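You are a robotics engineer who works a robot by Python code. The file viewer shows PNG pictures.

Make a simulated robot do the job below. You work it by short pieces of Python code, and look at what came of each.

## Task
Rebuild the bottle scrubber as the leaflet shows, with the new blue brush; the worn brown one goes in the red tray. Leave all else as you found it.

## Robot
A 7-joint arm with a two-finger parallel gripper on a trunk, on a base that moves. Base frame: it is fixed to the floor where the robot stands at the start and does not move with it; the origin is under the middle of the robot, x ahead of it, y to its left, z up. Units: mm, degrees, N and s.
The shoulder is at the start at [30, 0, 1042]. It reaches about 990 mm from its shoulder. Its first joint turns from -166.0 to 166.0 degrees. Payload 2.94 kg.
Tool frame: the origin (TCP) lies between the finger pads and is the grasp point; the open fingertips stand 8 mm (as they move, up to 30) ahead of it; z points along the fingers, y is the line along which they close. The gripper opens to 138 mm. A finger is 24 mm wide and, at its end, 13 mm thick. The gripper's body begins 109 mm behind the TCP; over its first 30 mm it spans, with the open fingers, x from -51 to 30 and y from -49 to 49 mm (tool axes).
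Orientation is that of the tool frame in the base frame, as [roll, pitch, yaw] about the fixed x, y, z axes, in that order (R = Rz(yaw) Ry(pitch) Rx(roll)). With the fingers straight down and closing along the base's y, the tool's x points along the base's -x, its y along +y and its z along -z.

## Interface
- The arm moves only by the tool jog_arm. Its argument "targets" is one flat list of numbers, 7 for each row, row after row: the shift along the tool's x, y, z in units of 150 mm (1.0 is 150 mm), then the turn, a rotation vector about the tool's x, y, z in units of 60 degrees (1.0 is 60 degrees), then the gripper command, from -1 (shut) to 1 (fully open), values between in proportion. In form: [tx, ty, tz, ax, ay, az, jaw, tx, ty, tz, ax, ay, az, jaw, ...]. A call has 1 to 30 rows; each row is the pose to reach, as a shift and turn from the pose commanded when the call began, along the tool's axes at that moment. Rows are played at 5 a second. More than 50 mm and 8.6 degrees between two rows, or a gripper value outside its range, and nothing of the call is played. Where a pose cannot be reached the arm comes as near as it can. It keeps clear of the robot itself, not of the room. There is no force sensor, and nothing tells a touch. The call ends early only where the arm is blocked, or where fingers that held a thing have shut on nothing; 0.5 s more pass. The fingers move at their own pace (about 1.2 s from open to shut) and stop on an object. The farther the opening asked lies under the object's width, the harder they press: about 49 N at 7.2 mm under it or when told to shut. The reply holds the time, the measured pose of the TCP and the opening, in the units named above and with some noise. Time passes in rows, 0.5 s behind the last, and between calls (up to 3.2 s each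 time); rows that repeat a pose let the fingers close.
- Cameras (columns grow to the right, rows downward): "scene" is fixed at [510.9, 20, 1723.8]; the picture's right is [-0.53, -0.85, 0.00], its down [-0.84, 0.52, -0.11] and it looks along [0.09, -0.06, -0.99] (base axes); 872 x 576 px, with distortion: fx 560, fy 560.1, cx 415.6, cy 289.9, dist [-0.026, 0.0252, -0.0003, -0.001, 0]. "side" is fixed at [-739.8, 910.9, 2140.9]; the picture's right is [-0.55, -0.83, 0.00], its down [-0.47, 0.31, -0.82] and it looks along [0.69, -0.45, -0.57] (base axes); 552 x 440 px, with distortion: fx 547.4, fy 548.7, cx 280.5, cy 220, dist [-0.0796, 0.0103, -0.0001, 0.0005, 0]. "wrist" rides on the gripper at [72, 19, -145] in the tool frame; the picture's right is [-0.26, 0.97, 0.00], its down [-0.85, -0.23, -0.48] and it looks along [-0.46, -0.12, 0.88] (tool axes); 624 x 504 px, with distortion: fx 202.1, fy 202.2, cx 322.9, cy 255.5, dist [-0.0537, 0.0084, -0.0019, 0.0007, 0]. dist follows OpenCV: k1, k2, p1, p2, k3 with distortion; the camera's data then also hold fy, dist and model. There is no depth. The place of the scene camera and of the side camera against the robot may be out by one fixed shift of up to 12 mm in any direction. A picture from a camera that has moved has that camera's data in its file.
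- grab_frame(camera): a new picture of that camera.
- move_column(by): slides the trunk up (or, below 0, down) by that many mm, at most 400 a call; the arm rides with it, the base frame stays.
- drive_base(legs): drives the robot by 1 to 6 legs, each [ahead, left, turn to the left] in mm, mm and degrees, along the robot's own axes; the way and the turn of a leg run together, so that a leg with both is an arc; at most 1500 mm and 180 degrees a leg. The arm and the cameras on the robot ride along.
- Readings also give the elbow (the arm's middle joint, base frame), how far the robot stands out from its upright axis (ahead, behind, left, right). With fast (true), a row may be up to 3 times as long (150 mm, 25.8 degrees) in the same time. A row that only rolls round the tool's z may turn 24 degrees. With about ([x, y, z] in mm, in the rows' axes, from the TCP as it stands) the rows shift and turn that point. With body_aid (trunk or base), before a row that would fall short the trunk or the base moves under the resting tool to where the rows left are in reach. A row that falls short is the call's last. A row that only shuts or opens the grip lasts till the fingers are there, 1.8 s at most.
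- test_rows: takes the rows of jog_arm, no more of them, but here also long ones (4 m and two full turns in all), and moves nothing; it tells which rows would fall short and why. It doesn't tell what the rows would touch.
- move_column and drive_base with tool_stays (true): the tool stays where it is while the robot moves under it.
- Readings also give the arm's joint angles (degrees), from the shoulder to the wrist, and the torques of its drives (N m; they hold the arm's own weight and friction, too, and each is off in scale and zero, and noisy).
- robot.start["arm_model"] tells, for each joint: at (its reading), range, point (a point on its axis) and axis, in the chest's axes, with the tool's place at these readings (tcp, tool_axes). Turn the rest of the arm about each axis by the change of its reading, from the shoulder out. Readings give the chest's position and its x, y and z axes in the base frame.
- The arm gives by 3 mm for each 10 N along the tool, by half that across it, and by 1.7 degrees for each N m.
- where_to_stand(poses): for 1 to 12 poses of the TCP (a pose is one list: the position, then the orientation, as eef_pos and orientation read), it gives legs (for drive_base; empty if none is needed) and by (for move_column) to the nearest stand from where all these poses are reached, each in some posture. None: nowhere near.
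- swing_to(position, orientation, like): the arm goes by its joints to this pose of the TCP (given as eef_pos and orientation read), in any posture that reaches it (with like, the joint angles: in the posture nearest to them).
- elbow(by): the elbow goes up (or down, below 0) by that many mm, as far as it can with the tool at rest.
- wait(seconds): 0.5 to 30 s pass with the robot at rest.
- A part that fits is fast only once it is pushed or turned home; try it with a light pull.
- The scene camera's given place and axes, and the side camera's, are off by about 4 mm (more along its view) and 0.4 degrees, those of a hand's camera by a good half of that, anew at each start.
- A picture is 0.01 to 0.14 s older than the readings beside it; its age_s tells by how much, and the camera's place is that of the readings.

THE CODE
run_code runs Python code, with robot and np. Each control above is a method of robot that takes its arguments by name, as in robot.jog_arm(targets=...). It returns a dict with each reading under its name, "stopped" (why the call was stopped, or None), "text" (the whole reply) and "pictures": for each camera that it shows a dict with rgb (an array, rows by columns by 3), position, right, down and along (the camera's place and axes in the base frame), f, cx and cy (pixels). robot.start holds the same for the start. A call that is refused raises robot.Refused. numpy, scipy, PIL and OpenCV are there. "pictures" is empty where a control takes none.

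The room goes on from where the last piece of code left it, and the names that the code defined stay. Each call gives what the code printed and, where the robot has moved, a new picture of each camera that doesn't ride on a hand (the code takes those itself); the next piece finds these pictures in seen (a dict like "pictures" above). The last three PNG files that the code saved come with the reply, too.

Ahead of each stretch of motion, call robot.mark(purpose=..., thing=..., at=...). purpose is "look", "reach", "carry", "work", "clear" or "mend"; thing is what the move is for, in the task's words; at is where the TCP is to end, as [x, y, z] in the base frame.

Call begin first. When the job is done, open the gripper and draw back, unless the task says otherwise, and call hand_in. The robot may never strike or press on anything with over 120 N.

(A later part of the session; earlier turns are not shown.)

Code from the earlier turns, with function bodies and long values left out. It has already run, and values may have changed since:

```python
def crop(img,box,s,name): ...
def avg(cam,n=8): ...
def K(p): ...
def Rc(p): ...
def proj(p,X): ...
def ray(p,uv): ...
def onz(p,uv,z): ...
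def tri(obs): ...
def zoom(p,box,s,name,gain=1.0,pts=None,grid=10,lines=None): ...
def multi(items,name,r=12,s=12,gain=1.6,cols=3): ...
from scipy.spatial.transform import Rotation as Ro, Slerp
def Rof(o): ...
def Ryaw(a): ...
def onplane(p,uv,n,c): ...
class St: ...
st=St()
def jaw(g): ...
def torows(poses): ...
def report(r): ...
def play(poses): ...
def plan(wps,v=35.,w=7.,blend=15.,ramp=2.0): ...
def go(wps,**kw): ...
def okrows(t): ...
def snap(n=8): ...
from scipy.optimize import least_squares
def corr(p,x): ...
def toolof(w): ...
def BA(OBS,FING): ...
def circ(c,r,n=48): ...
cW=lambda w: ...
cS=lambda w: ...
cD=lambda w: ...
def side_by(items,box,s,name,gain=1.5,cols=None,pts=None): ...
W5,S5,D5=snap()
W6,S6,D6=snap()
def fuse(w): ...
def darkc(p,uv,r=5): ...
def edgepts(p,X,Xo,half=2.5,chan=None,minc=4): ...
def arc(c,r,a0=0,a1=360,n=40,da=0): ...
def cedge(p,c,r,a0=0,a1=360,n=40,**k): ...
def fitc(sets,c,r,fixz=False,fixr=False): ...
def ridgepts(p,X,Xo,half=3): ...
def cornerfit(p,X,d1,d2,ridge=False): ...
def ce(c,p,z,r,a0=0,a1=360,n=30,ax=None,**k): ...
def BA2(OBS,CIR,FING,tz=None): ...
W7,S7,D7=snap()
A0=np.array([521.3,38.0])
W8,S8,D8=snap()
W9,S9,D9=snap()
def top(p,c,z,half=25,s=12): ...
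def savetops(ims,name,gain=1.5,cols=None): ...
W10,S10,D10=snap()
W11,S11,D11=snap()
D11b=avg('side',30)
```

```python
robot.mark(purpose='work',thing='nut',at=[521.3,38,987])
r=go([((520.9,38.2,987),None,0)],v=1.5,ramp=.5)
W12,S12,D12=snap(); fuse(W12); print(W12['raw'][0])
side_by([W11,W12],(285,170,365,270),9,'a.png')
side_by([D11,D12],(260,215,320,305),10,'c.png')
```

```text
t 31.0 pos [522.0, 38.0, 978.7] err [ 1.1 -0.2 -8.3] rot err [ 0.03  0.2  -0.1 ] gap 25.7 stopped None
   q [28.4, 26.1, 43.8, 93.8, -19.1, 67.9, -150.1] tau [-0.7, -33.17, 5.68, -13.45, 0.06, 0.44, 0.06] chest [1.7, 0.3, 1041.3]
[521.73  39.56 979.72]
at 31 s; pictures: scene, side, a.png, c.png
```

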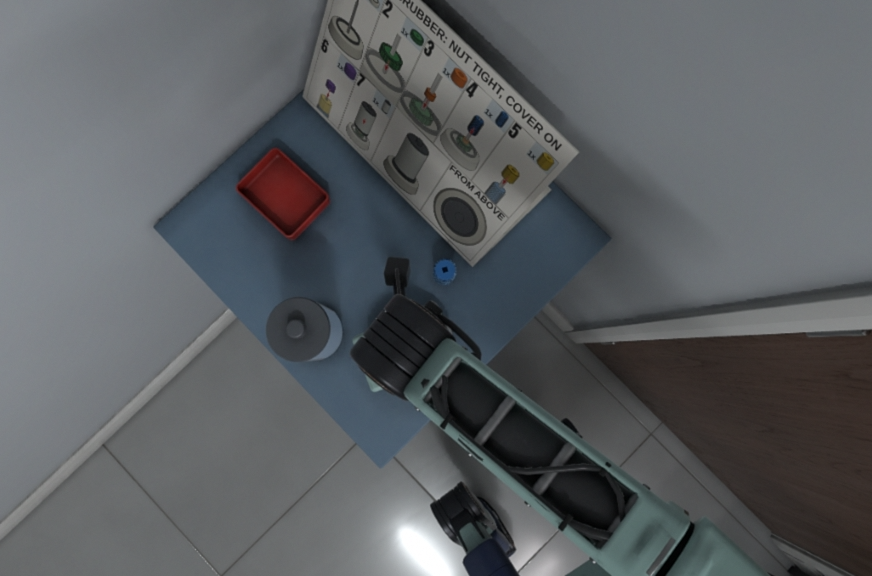

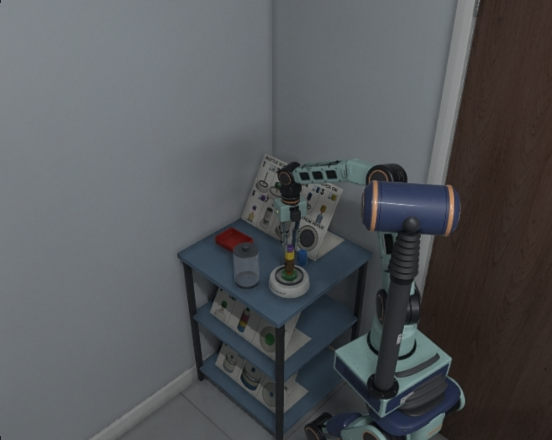

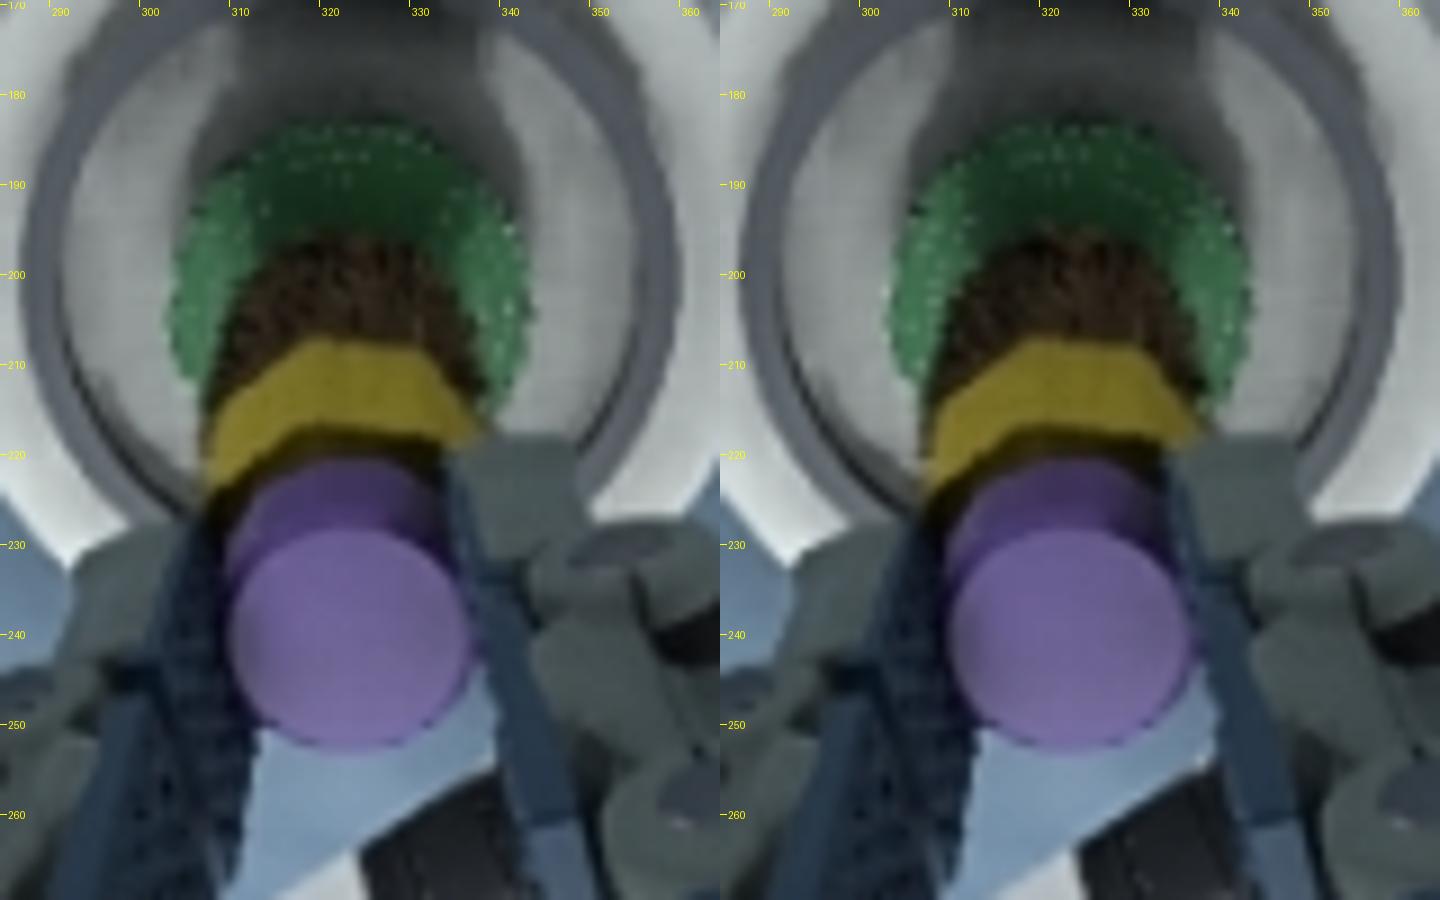

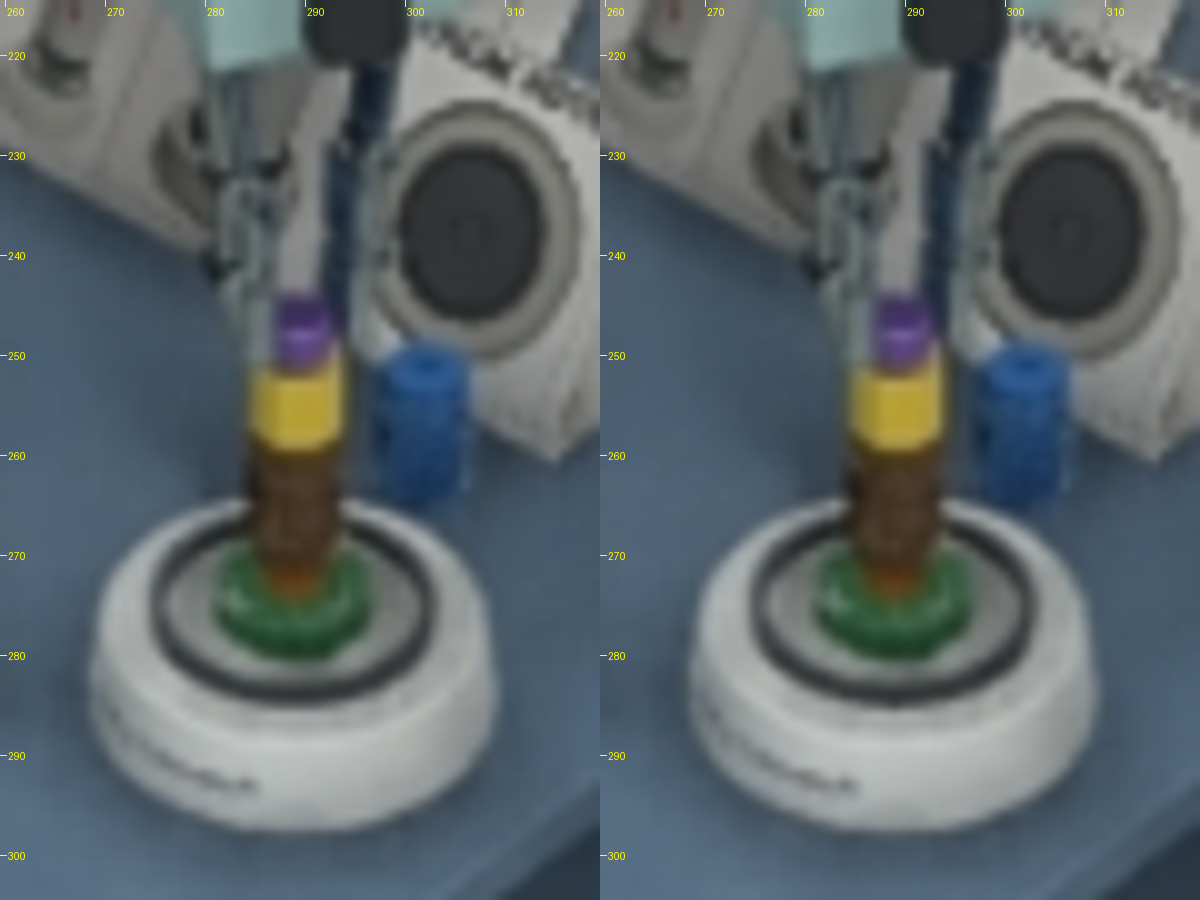

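```python
# cover's lid circle from the scene and wrist views
CV=np.array([628.2,156,927.]); 
for it in range(2):
    sets=[(cS(S7),cedge(cS(S7),CV,45.7,half=3))]+[(cW(w),cedge(cW(w),CV,45.7,-20,140,half=4)) for w in (W7,W8,W9,W11)]
    x,m=fitc(sets,CV,45.7); CV=x[:3]; print(x,m)
CVr=x[3]
BL=np.array([597.68,-75.6,840.97])
def wfeat(w):
    c=cW(w); cam=np.array(c['position']); F=[]
    a=np.degrees(np.arctan2(cam[1]-A0[1],cam[0]-A0[0]))
    F.append(('ringb',cedge(c,(*A0,824),53,a-25,a+25,15,half=1.5)))
    for s in (-1,1): F.append(('ringo',cedge(c,(*A0,832.6),53,a+s*70,a+s*105,15,half=1.5)))
    F.append(('ringi',cedge(c,(*A0,832.6),46.8,a-40,a+40,20,half=1.5)))
    b=np.degrees(np.arctan2(CV[1]-cam[1],CV[0]-cam[0]))
    F.append(('lid',cedge(c,CV,CVr,b-85,b+85,40,half=2.5)))
    return F,darkc(w,proj(c,BL)[0],6)
GE={'ringb':((*A0,824),53),'ringo':((*A0,832.6),53),'ringi':((*A0,832.6),46.8),'lid':(CV,CVr)}
ims=[]
for w in (W7,W8,W9,W10,W11,W12):
    F,bl=wfeat(w); c=cW(w)
    def res(x):
        q=corr(c,x); r=[x[:3]/1.5,x[3:]/.1,(proj(q,BL)[0]-bl)/.15]
        for k,e in F:
            if len(e) and k!='ringb': r.append((np.linalg.norm(onz(q,e,GE[k][0][2])[:,:2]-GE[k][0][:2],axis=1)-GE[k][1])/.4)
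        return np.concatenate(r)
    s=least_squares(res,np.zeros(6),loss='cauchy'); q=corr(c,s.x)
    d=toolof(q)[0]-toolof(c)[0]; print(w['tool'][0],w['tool'][0]+d,np.median(abs(s.fun)).round(2),[len(e) for k,e in F])
    ims.append(np.concatenate([e for k,e in F if len(e)]+[[bl]]))
side_by([W8,W9,W10,W11],(80,0,560,330),1.6,'a.png',cols=2,pts=ims[1:5])
```

```text
[626.5  155.13 927.94  45.32] 0.32324808488600354
[626.32 155.1  928.08  45.17] 0.34697767339935126
[520.92  39.07 997.14] [521.34  38.9  997.05] 0.45 [3, 10, 15, 16, 39]
[522.43  38.57 979.55] [521.95  39.08 978.45] 0.54 [4, 8, 15, 12, 29]
[521.33  38.06 978.59] [521.07  38.61 978.66] 0.53 [6, 15, 15, 19, 14]
[521.36  37.94 978.52] [522.21  37.95 979.45] 0.53 [15, 15, 15, 17, 33]
[521.81  38.47 979.09] [521.69  38.13 979.55] 0.44 [13, 15, 15, 15, 40]
[521.91  38.52 979.04] [521.73  38.34 979.63] 0.43 [14, 15, 15, 18, 40]
at 31 s; pictures: a.png
```

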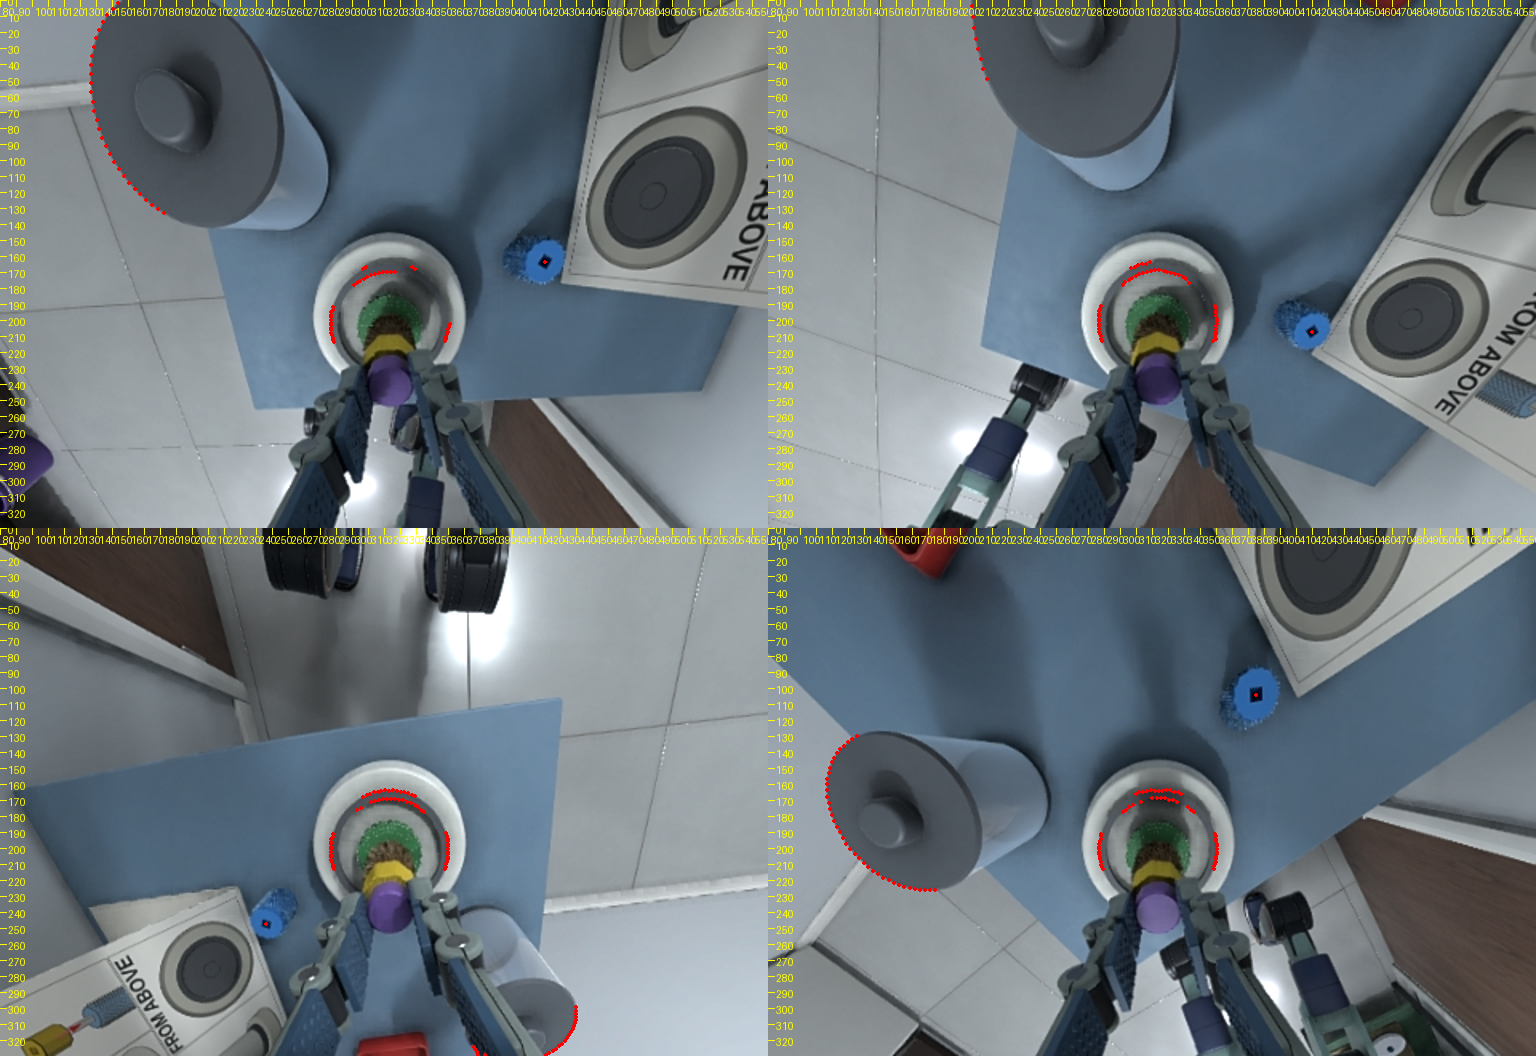

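```python
def torows(poses):
    rows=[]; prev=np.zeros(3)
    for p,R,g in poses:
        t=st.R.T@(np.array(p,float)-st.p)/150.
        a=Ro.from_matrix(st.R.T@R).as_rotvec(degrees=True); n=np.linalg.norm(a)
        u=a/n if n>1e-6 else (prev/np.linalg.norm(prev) if np.linalg.norm(prev)>1e-6 else np.zeros(3))
        a=min([a+360*k*u for k in (-1,0,1)],key=lambda b:np.linalg.norm(b-prev)); prev=a
        rows+=[round(float(v),7) for v in t]+[round(float(v)/60,7) for v in a]+[jaw(g)]
    return rows
def roll(p,a0,a1,g,w=22,ramp=1.5):
    n=int(np.ceil(abs(a1-a0)/w+ramp)); k=np.arange(n)+.5; sp=np.minimum(1,np.minimum(k,n-k)/ramp)
    return [(np.array(p,float),Ryaw(a0+(a1-a0)*s),g) for s in np.cumsum(sp)/sp.sum()]
def tplay(ps):
    assert len(ps)<=30,len(ps)
    t=robot.test_rows(targets=torows(ps))
    if not okrows(t): raise RuntimeError(t['text'])
    return play(ps)
pn=np.array([521.3,38.0,979.5])
robot.mark(purpose='work',thing='nut',at=[521.3,38,979.5])
r=tplay([(pn,st.R,0),(pn,st.R,35)]+roll(pn,170,-170,35,23.5)+[(pn,Ryaw(-170),0)])
W13,S13,D13=snap(); fuse(W13); print(W13['raw'][0])
pu=pn+[0,0,3.5]
robot.mark(purpose='work',thing='nut',at=pu.tolist())
r=tplay([(pu,Ryaw(-164),0)]+roll(pu,-164,185,0,20))
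W14,S14,D14=snap(); fuse(W14); print(W14['raw'][0])
side_by([W13,W14],(285,170,365,270),9,'a.png')
side_by([D5,D12,D13,D14],(278,238,300,262),17,'c.png',gain=1.7)
```

```text
t 35.9 pos [520.4, 37.9, 978.9] err [-0.9 -0.1 -0.6] rot err [ 0.02 -0.1   0.1 ] gap 26.1 stopped None
   q [-17.7, 21.7, -17.1, 93.8, 6.9, 65.6, 168.9] tau [0.65, -22.46, -1.2, -6.62, -0.46, 0.25, 0.02] chest [-0.1, 0.0, 1041.7]
[521.75  38.93 978.92]
t 40.3 pos [521.2, 38.5, 979.5] err [-0.1  0.5 -3.5] rot err [0. 0. 0.] gap 26.1 stopped None
   q [30.0, 26.8, 46.1, 93.9, -20.5, 68.0, -164.4] tau [1.1, -25.17, 3.9, -9.78, -0.82, 0.27, -0.04] chest [0.3, 0.1, 1042.0]
[520.97  39.09 981.02]
at 40 s; pictures: scene, side, a.png, c.png
```

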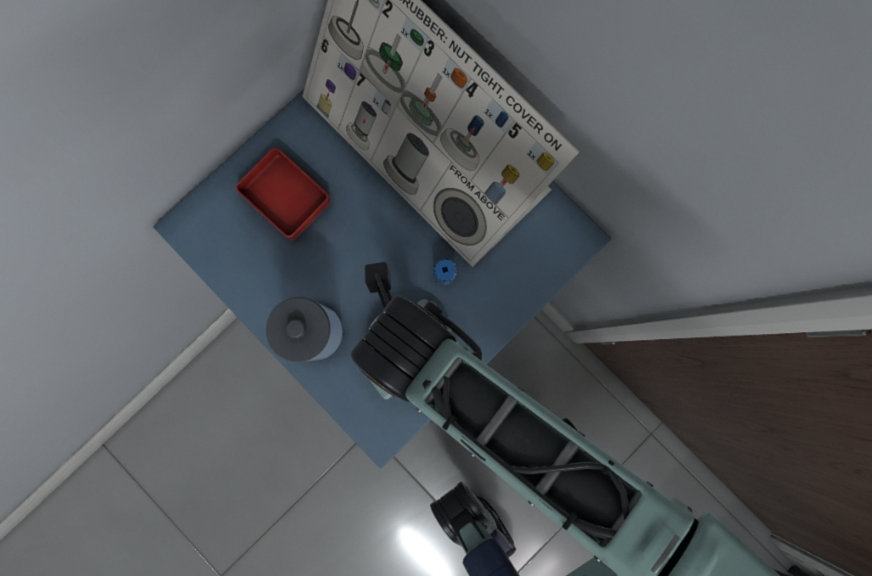

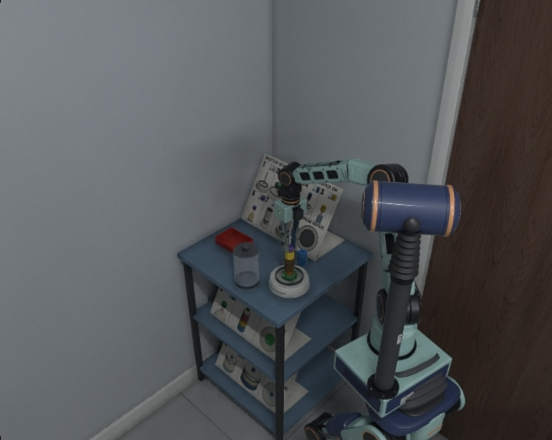

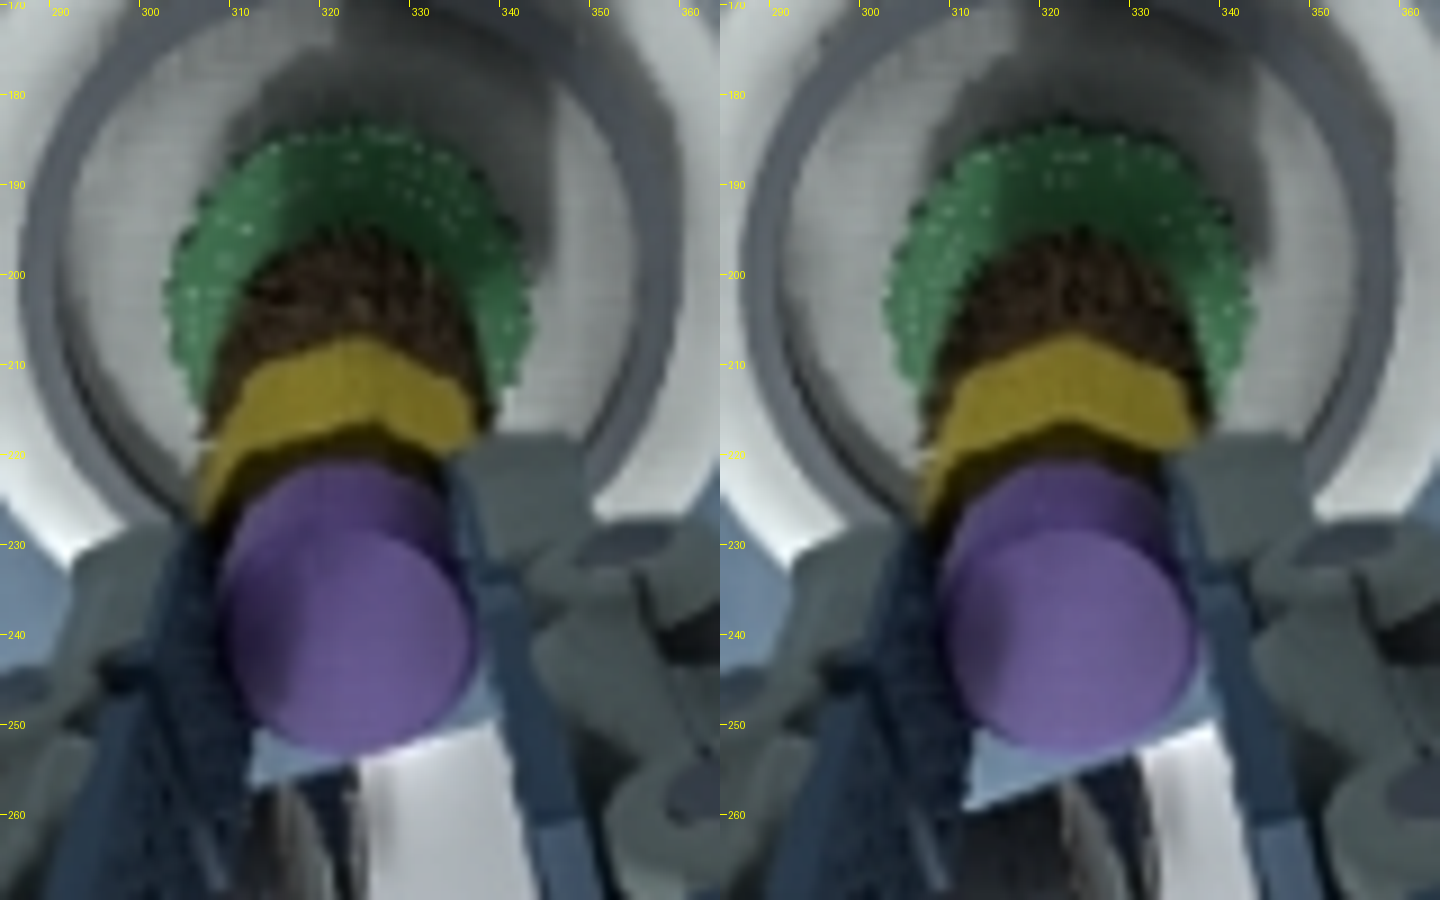

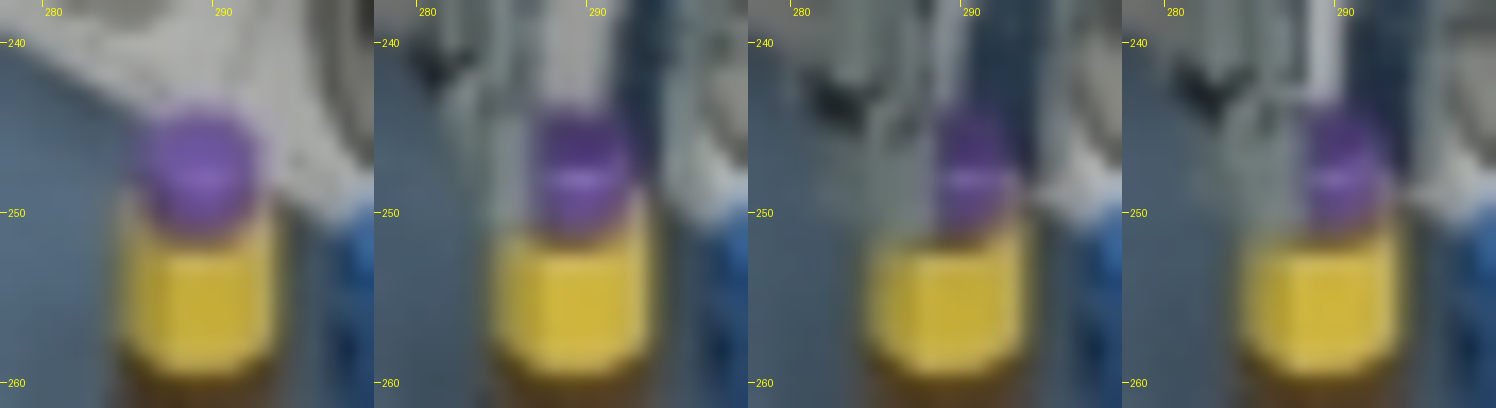

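```python
def vpose(w,verbose=True):
    F,bl=wfeat(w); c=cW(w)
    def res(x):
        q=corr(c,x); r=[x[:3]/1.5,x[3:]/.1,(proj(q,BL)[0]-bl)/.15]
        for k,e in F:
            if len(e) and k!='ringb': r.append((np.linalg.norm(onz(q,e,GE[k][0][2])[:,:2]-GE[k][0][:2],axis=1)-GE[k][1])/.4)
        return np.concatenate(r)
    s=least_squares(res,np.zeros(6),loss='cauchy'); q=corr(c,s.x)
    d=toolof(q)[0]-toolof(c)[0]
    if verbose: print(w['tool'][0],w['tool'][0]+d,np.median(abs(s.fun)).round(2))
    return w['tool'][0]+d
vpose(W13);vpose(W14)
for w in (W9,W13,W14):
    a=w['rgbf'][204:256,322:326].mean(1)@np.array([.299,.587,.114]); print(np.round(a).astype(int))
```

```text
[520.85  38.24 978.91] [521.3   38.41 978.57] 0.34
[521.12  38.7  980.01] [521.54  38.29 979.9 ] 0.54
[18 22 25 44 68 70 71 72 72 72 72 73 61 33 23 24 26 41 44 44 44 44 45 45
 42 31 29 29 29 29 30 29 28 29 29 29 28 29 29 30 29 29 31 33 36 43 43 44
 48 72 78 79]
[28 28 26 41 63 65 69 71 71 71 70 72 68 38 21 22 23 35 46 45 45 45 45 46
 46 50 52 53 54 56 58 58 59 59 61 62 62 63 64 65 65 66 67 66 67 67 67 68
 67 72 87 68]
[20 26 31 50 67 68 69 69 69 70 71 75 59 25 22 23 23 34 45 44 44 44 45 46
 47 58 60 61 62 63 64 64 65 67 68 68 68 69 70 70 70 70 72 71 71 72 72 74
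 74 80 88 78]
at 40 s; pictures: none, as the robot has not moved
```

```python
pn=np.array([521.4,38.1,980.6])
robot.mark(purpose='work',thing='nut',at=pn.tolist())
r=tplay([(pn,st.R,0),(pn,st.R,35)]+roll(pn,185,-170,35,23.5)+[(pn,Ryaw(-170),0)])
W15,S15,D15=snap(); fuse(W15); vpose(W15)
pu=pn+[0,0,4]
robot.mark(purpose='work',thing='nut',at=pu.tolist())
r=tplay([(pu,Ryaw(-164),0)]+roll(pu,-164,185,0,20))
W16,S16,D16=snap(); fuse(W16); vpose(W16)
side_by([W15,W16],(285,170,365,270),9,'a.png')
side_by([D5,D14,D15,D16],(278,238,300,262),17,'c.png',gain=1.7)
```

```text
t 45.4 pos [521.6, 38.5, 979.9] err [ 0.2  0.4 -0.7] rot err [ 0.31 -0.05 -0.1 ] gap 26.1 stopped None
   q [-18.4, 21.7, -18.2, 93.6, 7.5, 65.9, 168.5] tau [0.06, -21.87, -0.43, -6.87, -0.19, 0.21, -0.02] chest [-0.2, -0.1, 1041.6]
[521.39  38.55 979.86] [521.83  38.14 979.95] 0.54
t 49.8 pos [521.2, 37.5, 982.2] err [-0.2 -0.6 -2.4] rot err [0.2  0.02 0.3 ] gap 26.1 stopped None
   q [29.1, 26.4, 44.7, 93.5, -19.5, 68.2, -165.4] tau [0.31, -25.51, 3.69, -10.66, -0.78, -0.14, 0.01] chest [0.2, 0.0, 1041.5]
[521.27  38.08 981.86] [522.02  38.24 981.14] 0.45
at 50 s; pictures: scene, side, a.png, c.png
```

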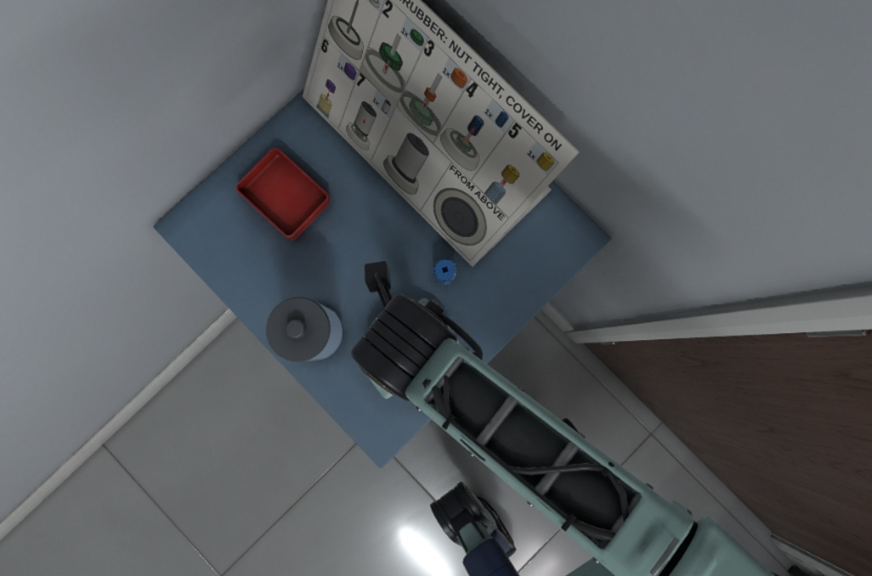

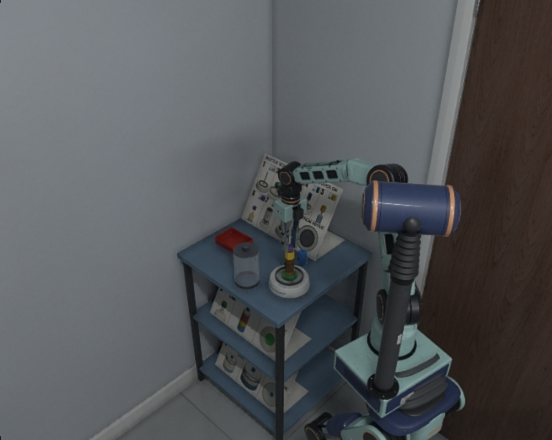

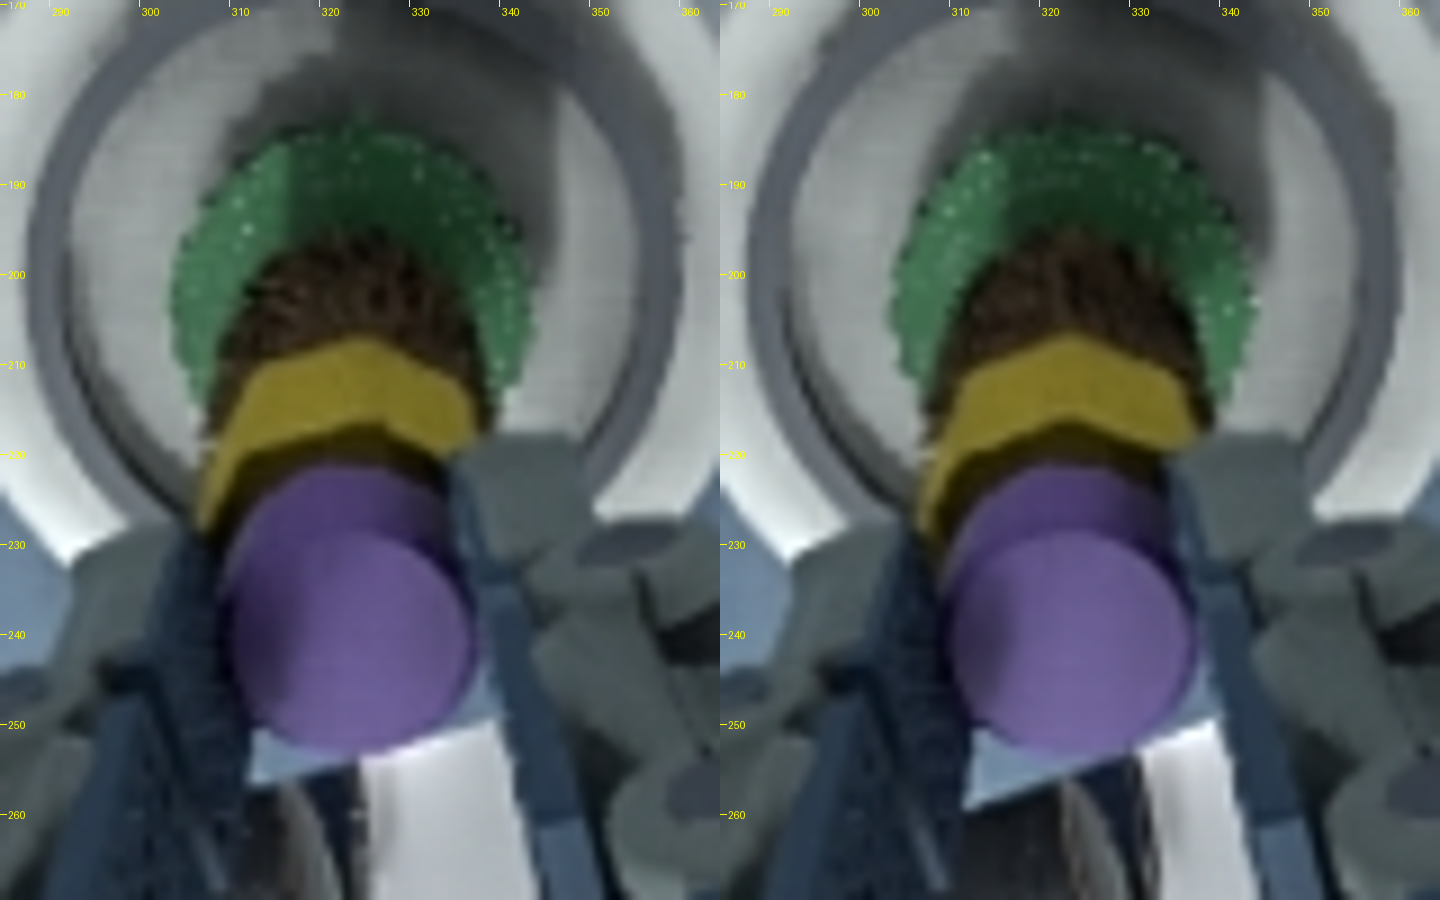

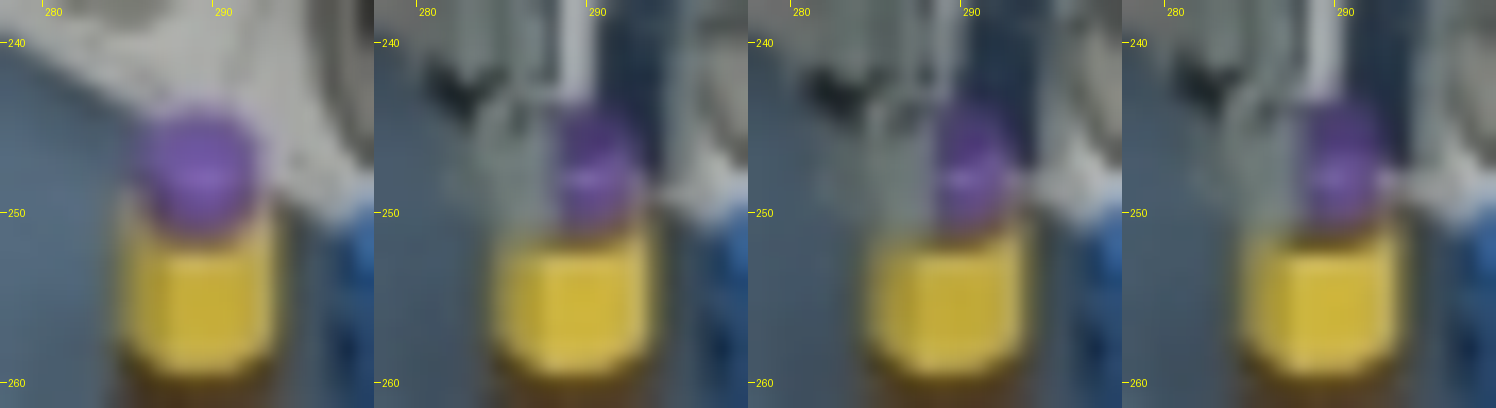

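```python
zc=981.2; UN=[]
for k in range(2):
    pn=np.array([521.4,38.1,zc+.6])
    robot.mark(purpose='work',thing='nut',at=pn.tolist())
    r=tplay([(pn,st.R,0),(pn,st.R,35)]+roll(pn,185,-170,35,23.5)+[(pn,Ryaw(-170),0)])
    Wa,Sa,Da=snap(); fuse(Wa); vpose(Wa)
    pu=pn+[0,0,4]
    robot.mark(purpose='work',thing='nut',at=pu.tolist())
    r=tplay([(pu,Ryaw(-164),0)]+roll(pu,-164,185,0,20))
    Wb,Sb,Db=snap(); fuse(Wb); z=vpose(Wb)[2]; UN.append((Wa,Wb,Da,Db))
    if z-zc>2.3 or z-zc<.6 or r['stopped']: break
    zc=z
side_by([Wa,Wb],(285,170,365,270),9,'a.png')
side_by([D5,D16,Da,Db],(278,238,300,262),17,'c.png',gain=1.7)
```

```text
t 54.8 pos [521.2, 37.5, 982.7] err [-0.2 -0.6  0.9] rot err [ 0.36  0.27 -0.2 ] gap 26.1 stopped None
   q [-18.8, 21.8, -18.6, 93.3, 7.7, 66.3, 168.4] tau [-0.37, -21.75, -0.52, -6.75, -0.11, 0.23, 0.02] chest [-0.2, -0.2, 1041.6]
[521.46  37.73 982.63] [522.05  38.02 981.55] 0.5
t 59.2 pos [521.5, 39.4, 982.8] err [ 0.1  1.3 -3. ] rot err [ 0.18  0.22 -0.  ] gap 26.1 stopped None
   q [28.7, 26.3, 44.2, 93.1, -19.2, 68.6, -165.3] tau [0.44, -26.04, 4.19, -10.23, -0.46, -0.29, -0.03] chest [0.2, 0.0, 1041.2]
[521.28  38.79 983.13] [522.15  38.36 982.82] 0.62
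t 64.2 pos [522.0, 39.5, 982.4] err [ 0.6   1.4  -1.02] rot err [ 0.31 -0.05  0.  ] gap 25.7 stopped None
   q [-18.8, 21.7, -18.8, 93.2, 7.8, 66.3, 168.2] tau [0.39, -22.18, -0.98, -6.59, -0.38, 0.49, 0.0] chest [-0.1, 0.0, 1041.2]
[522.02  39.18 982.31] [522.47  38.25 982.18] 0.56
t 68.6 pos [522.2, 38.0, 986.8] err [ 0.8  -0.1  -0.62] rot err [-0.12  0.19  0.1 ] gap 25.7 stopped None
   q [28.2, 25.9, 43.7, 92.7, -18.9, 69.2, -165.6] tau [0.57, -19.57, 2.91, -6.6, -0.12, 0.32, 0.0] chest [-0.4, -0.0, 1042.3]
[521.74  37.64 987.03] [521.52  37.74 987.26] 0.5
at 69 s; pictures: scene, side, a.png, c.png
```

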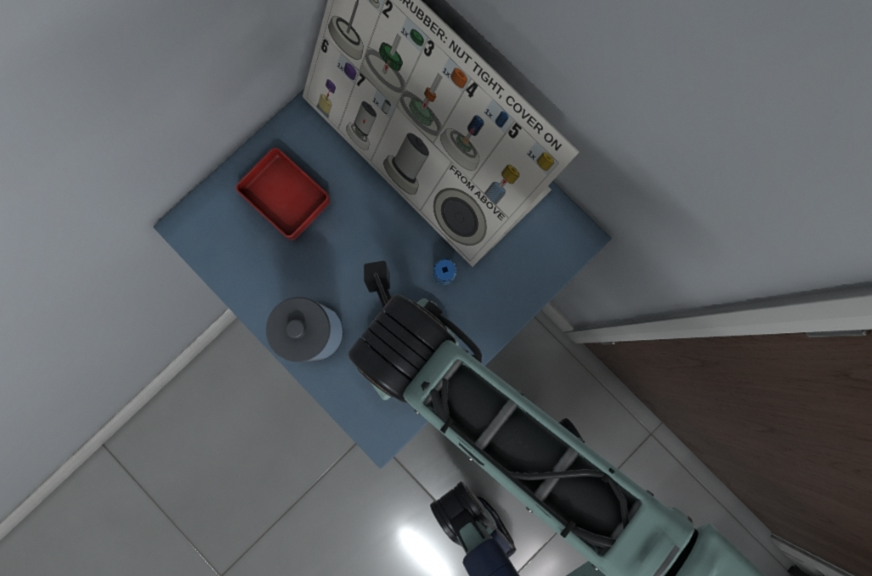

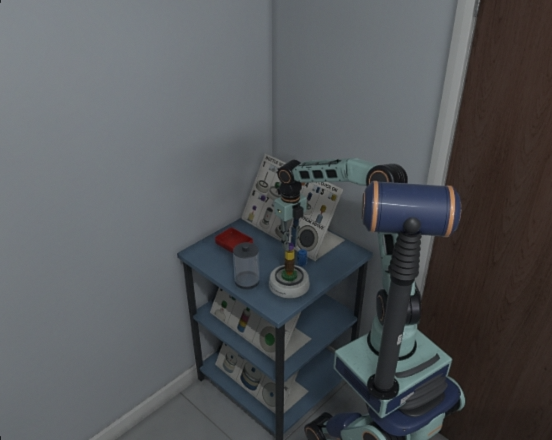

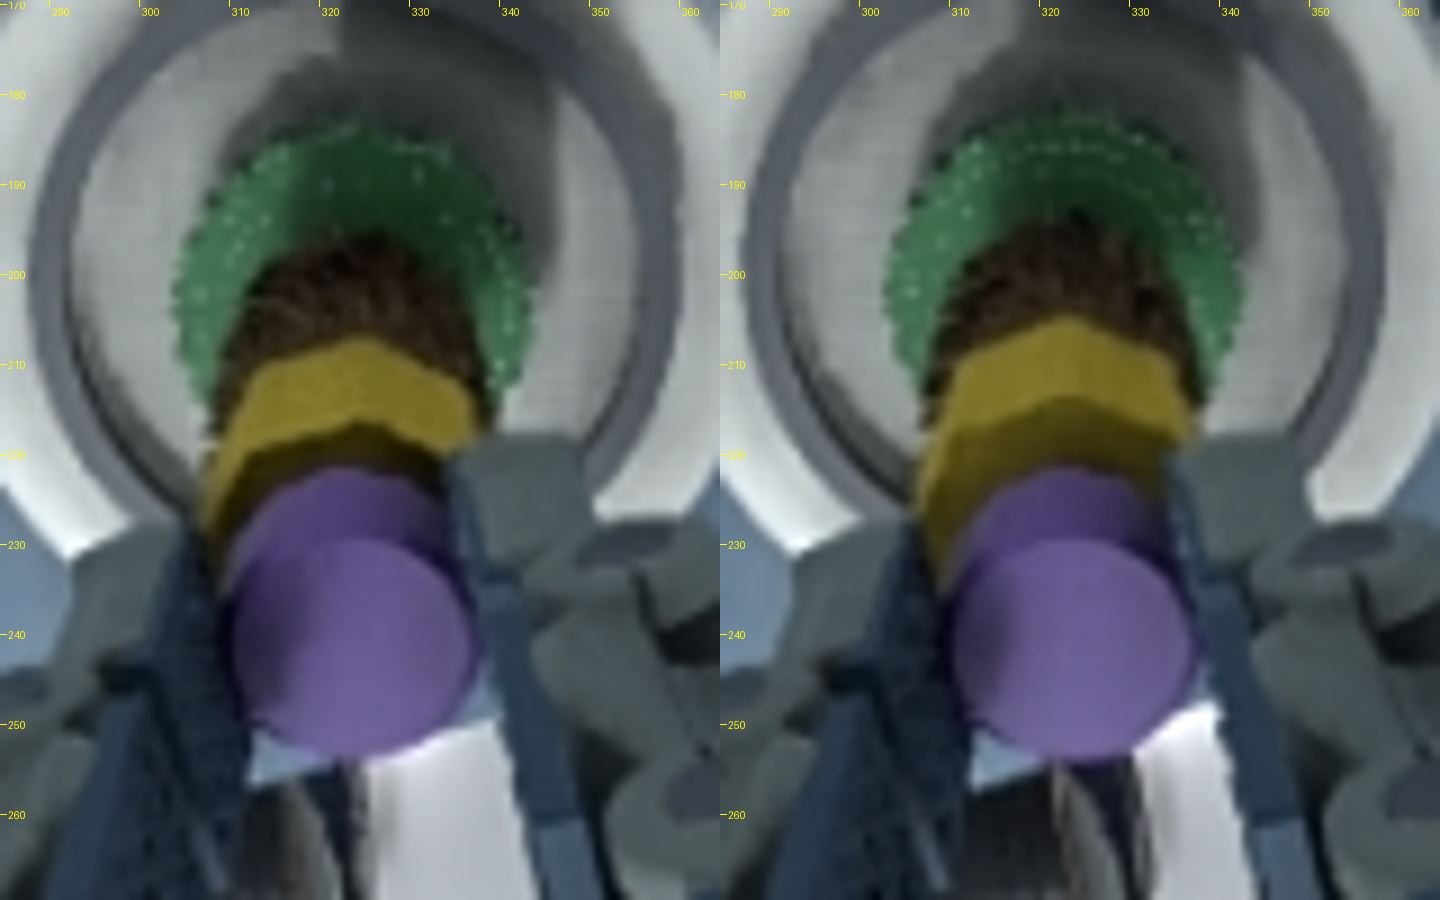

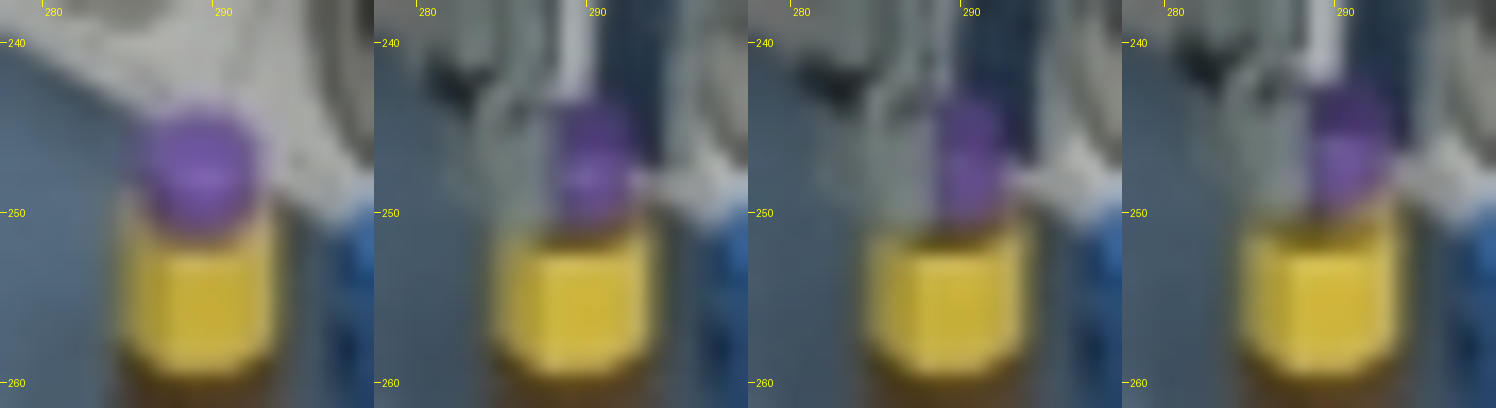

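```python
WNUT=Wb
robot.mark(purpose='carry',thing='nut',at=[510,-175,811])
r=go([((521.4,38.1,1022),Ryaw(180),0),((514,-100,985),Ryaw(130),0),((510,-175,880),Ryaw(100),0),((510,-175,822),None,0),((510,-175,812),None,0)],v=[14,32,32,25,5],w=8.2,blend=18,ramp=1.5)
W17,S17,D17=snap(); fuse(W17)
zoom(W17,(0,0,624,400),2,'a.png',1.3,grid=20)
zoom(S17,(383,324,433,374),18,'b.png',1.5)
zoom(D17,(265,220,365,305),11,'c.png',1.6)
```

```text
t 72.6 pos [508.8, -175.0, 812.6] err [-1.2  0.   0.6] rot err [ 0.  -0.  -0.1] gap 25.7 stopped None
   q [33.6, 37.8, 18.0, 99.1, -15.3, 45.6, -108.2] tau [-0.75, -22.88, 1.88, -4.63, -0.26, 0.09, 0.05] chest [-0.6, -0.0, 1042.3]
at 73 s; pictures: scene, side, a.png, b.png, c.png
```

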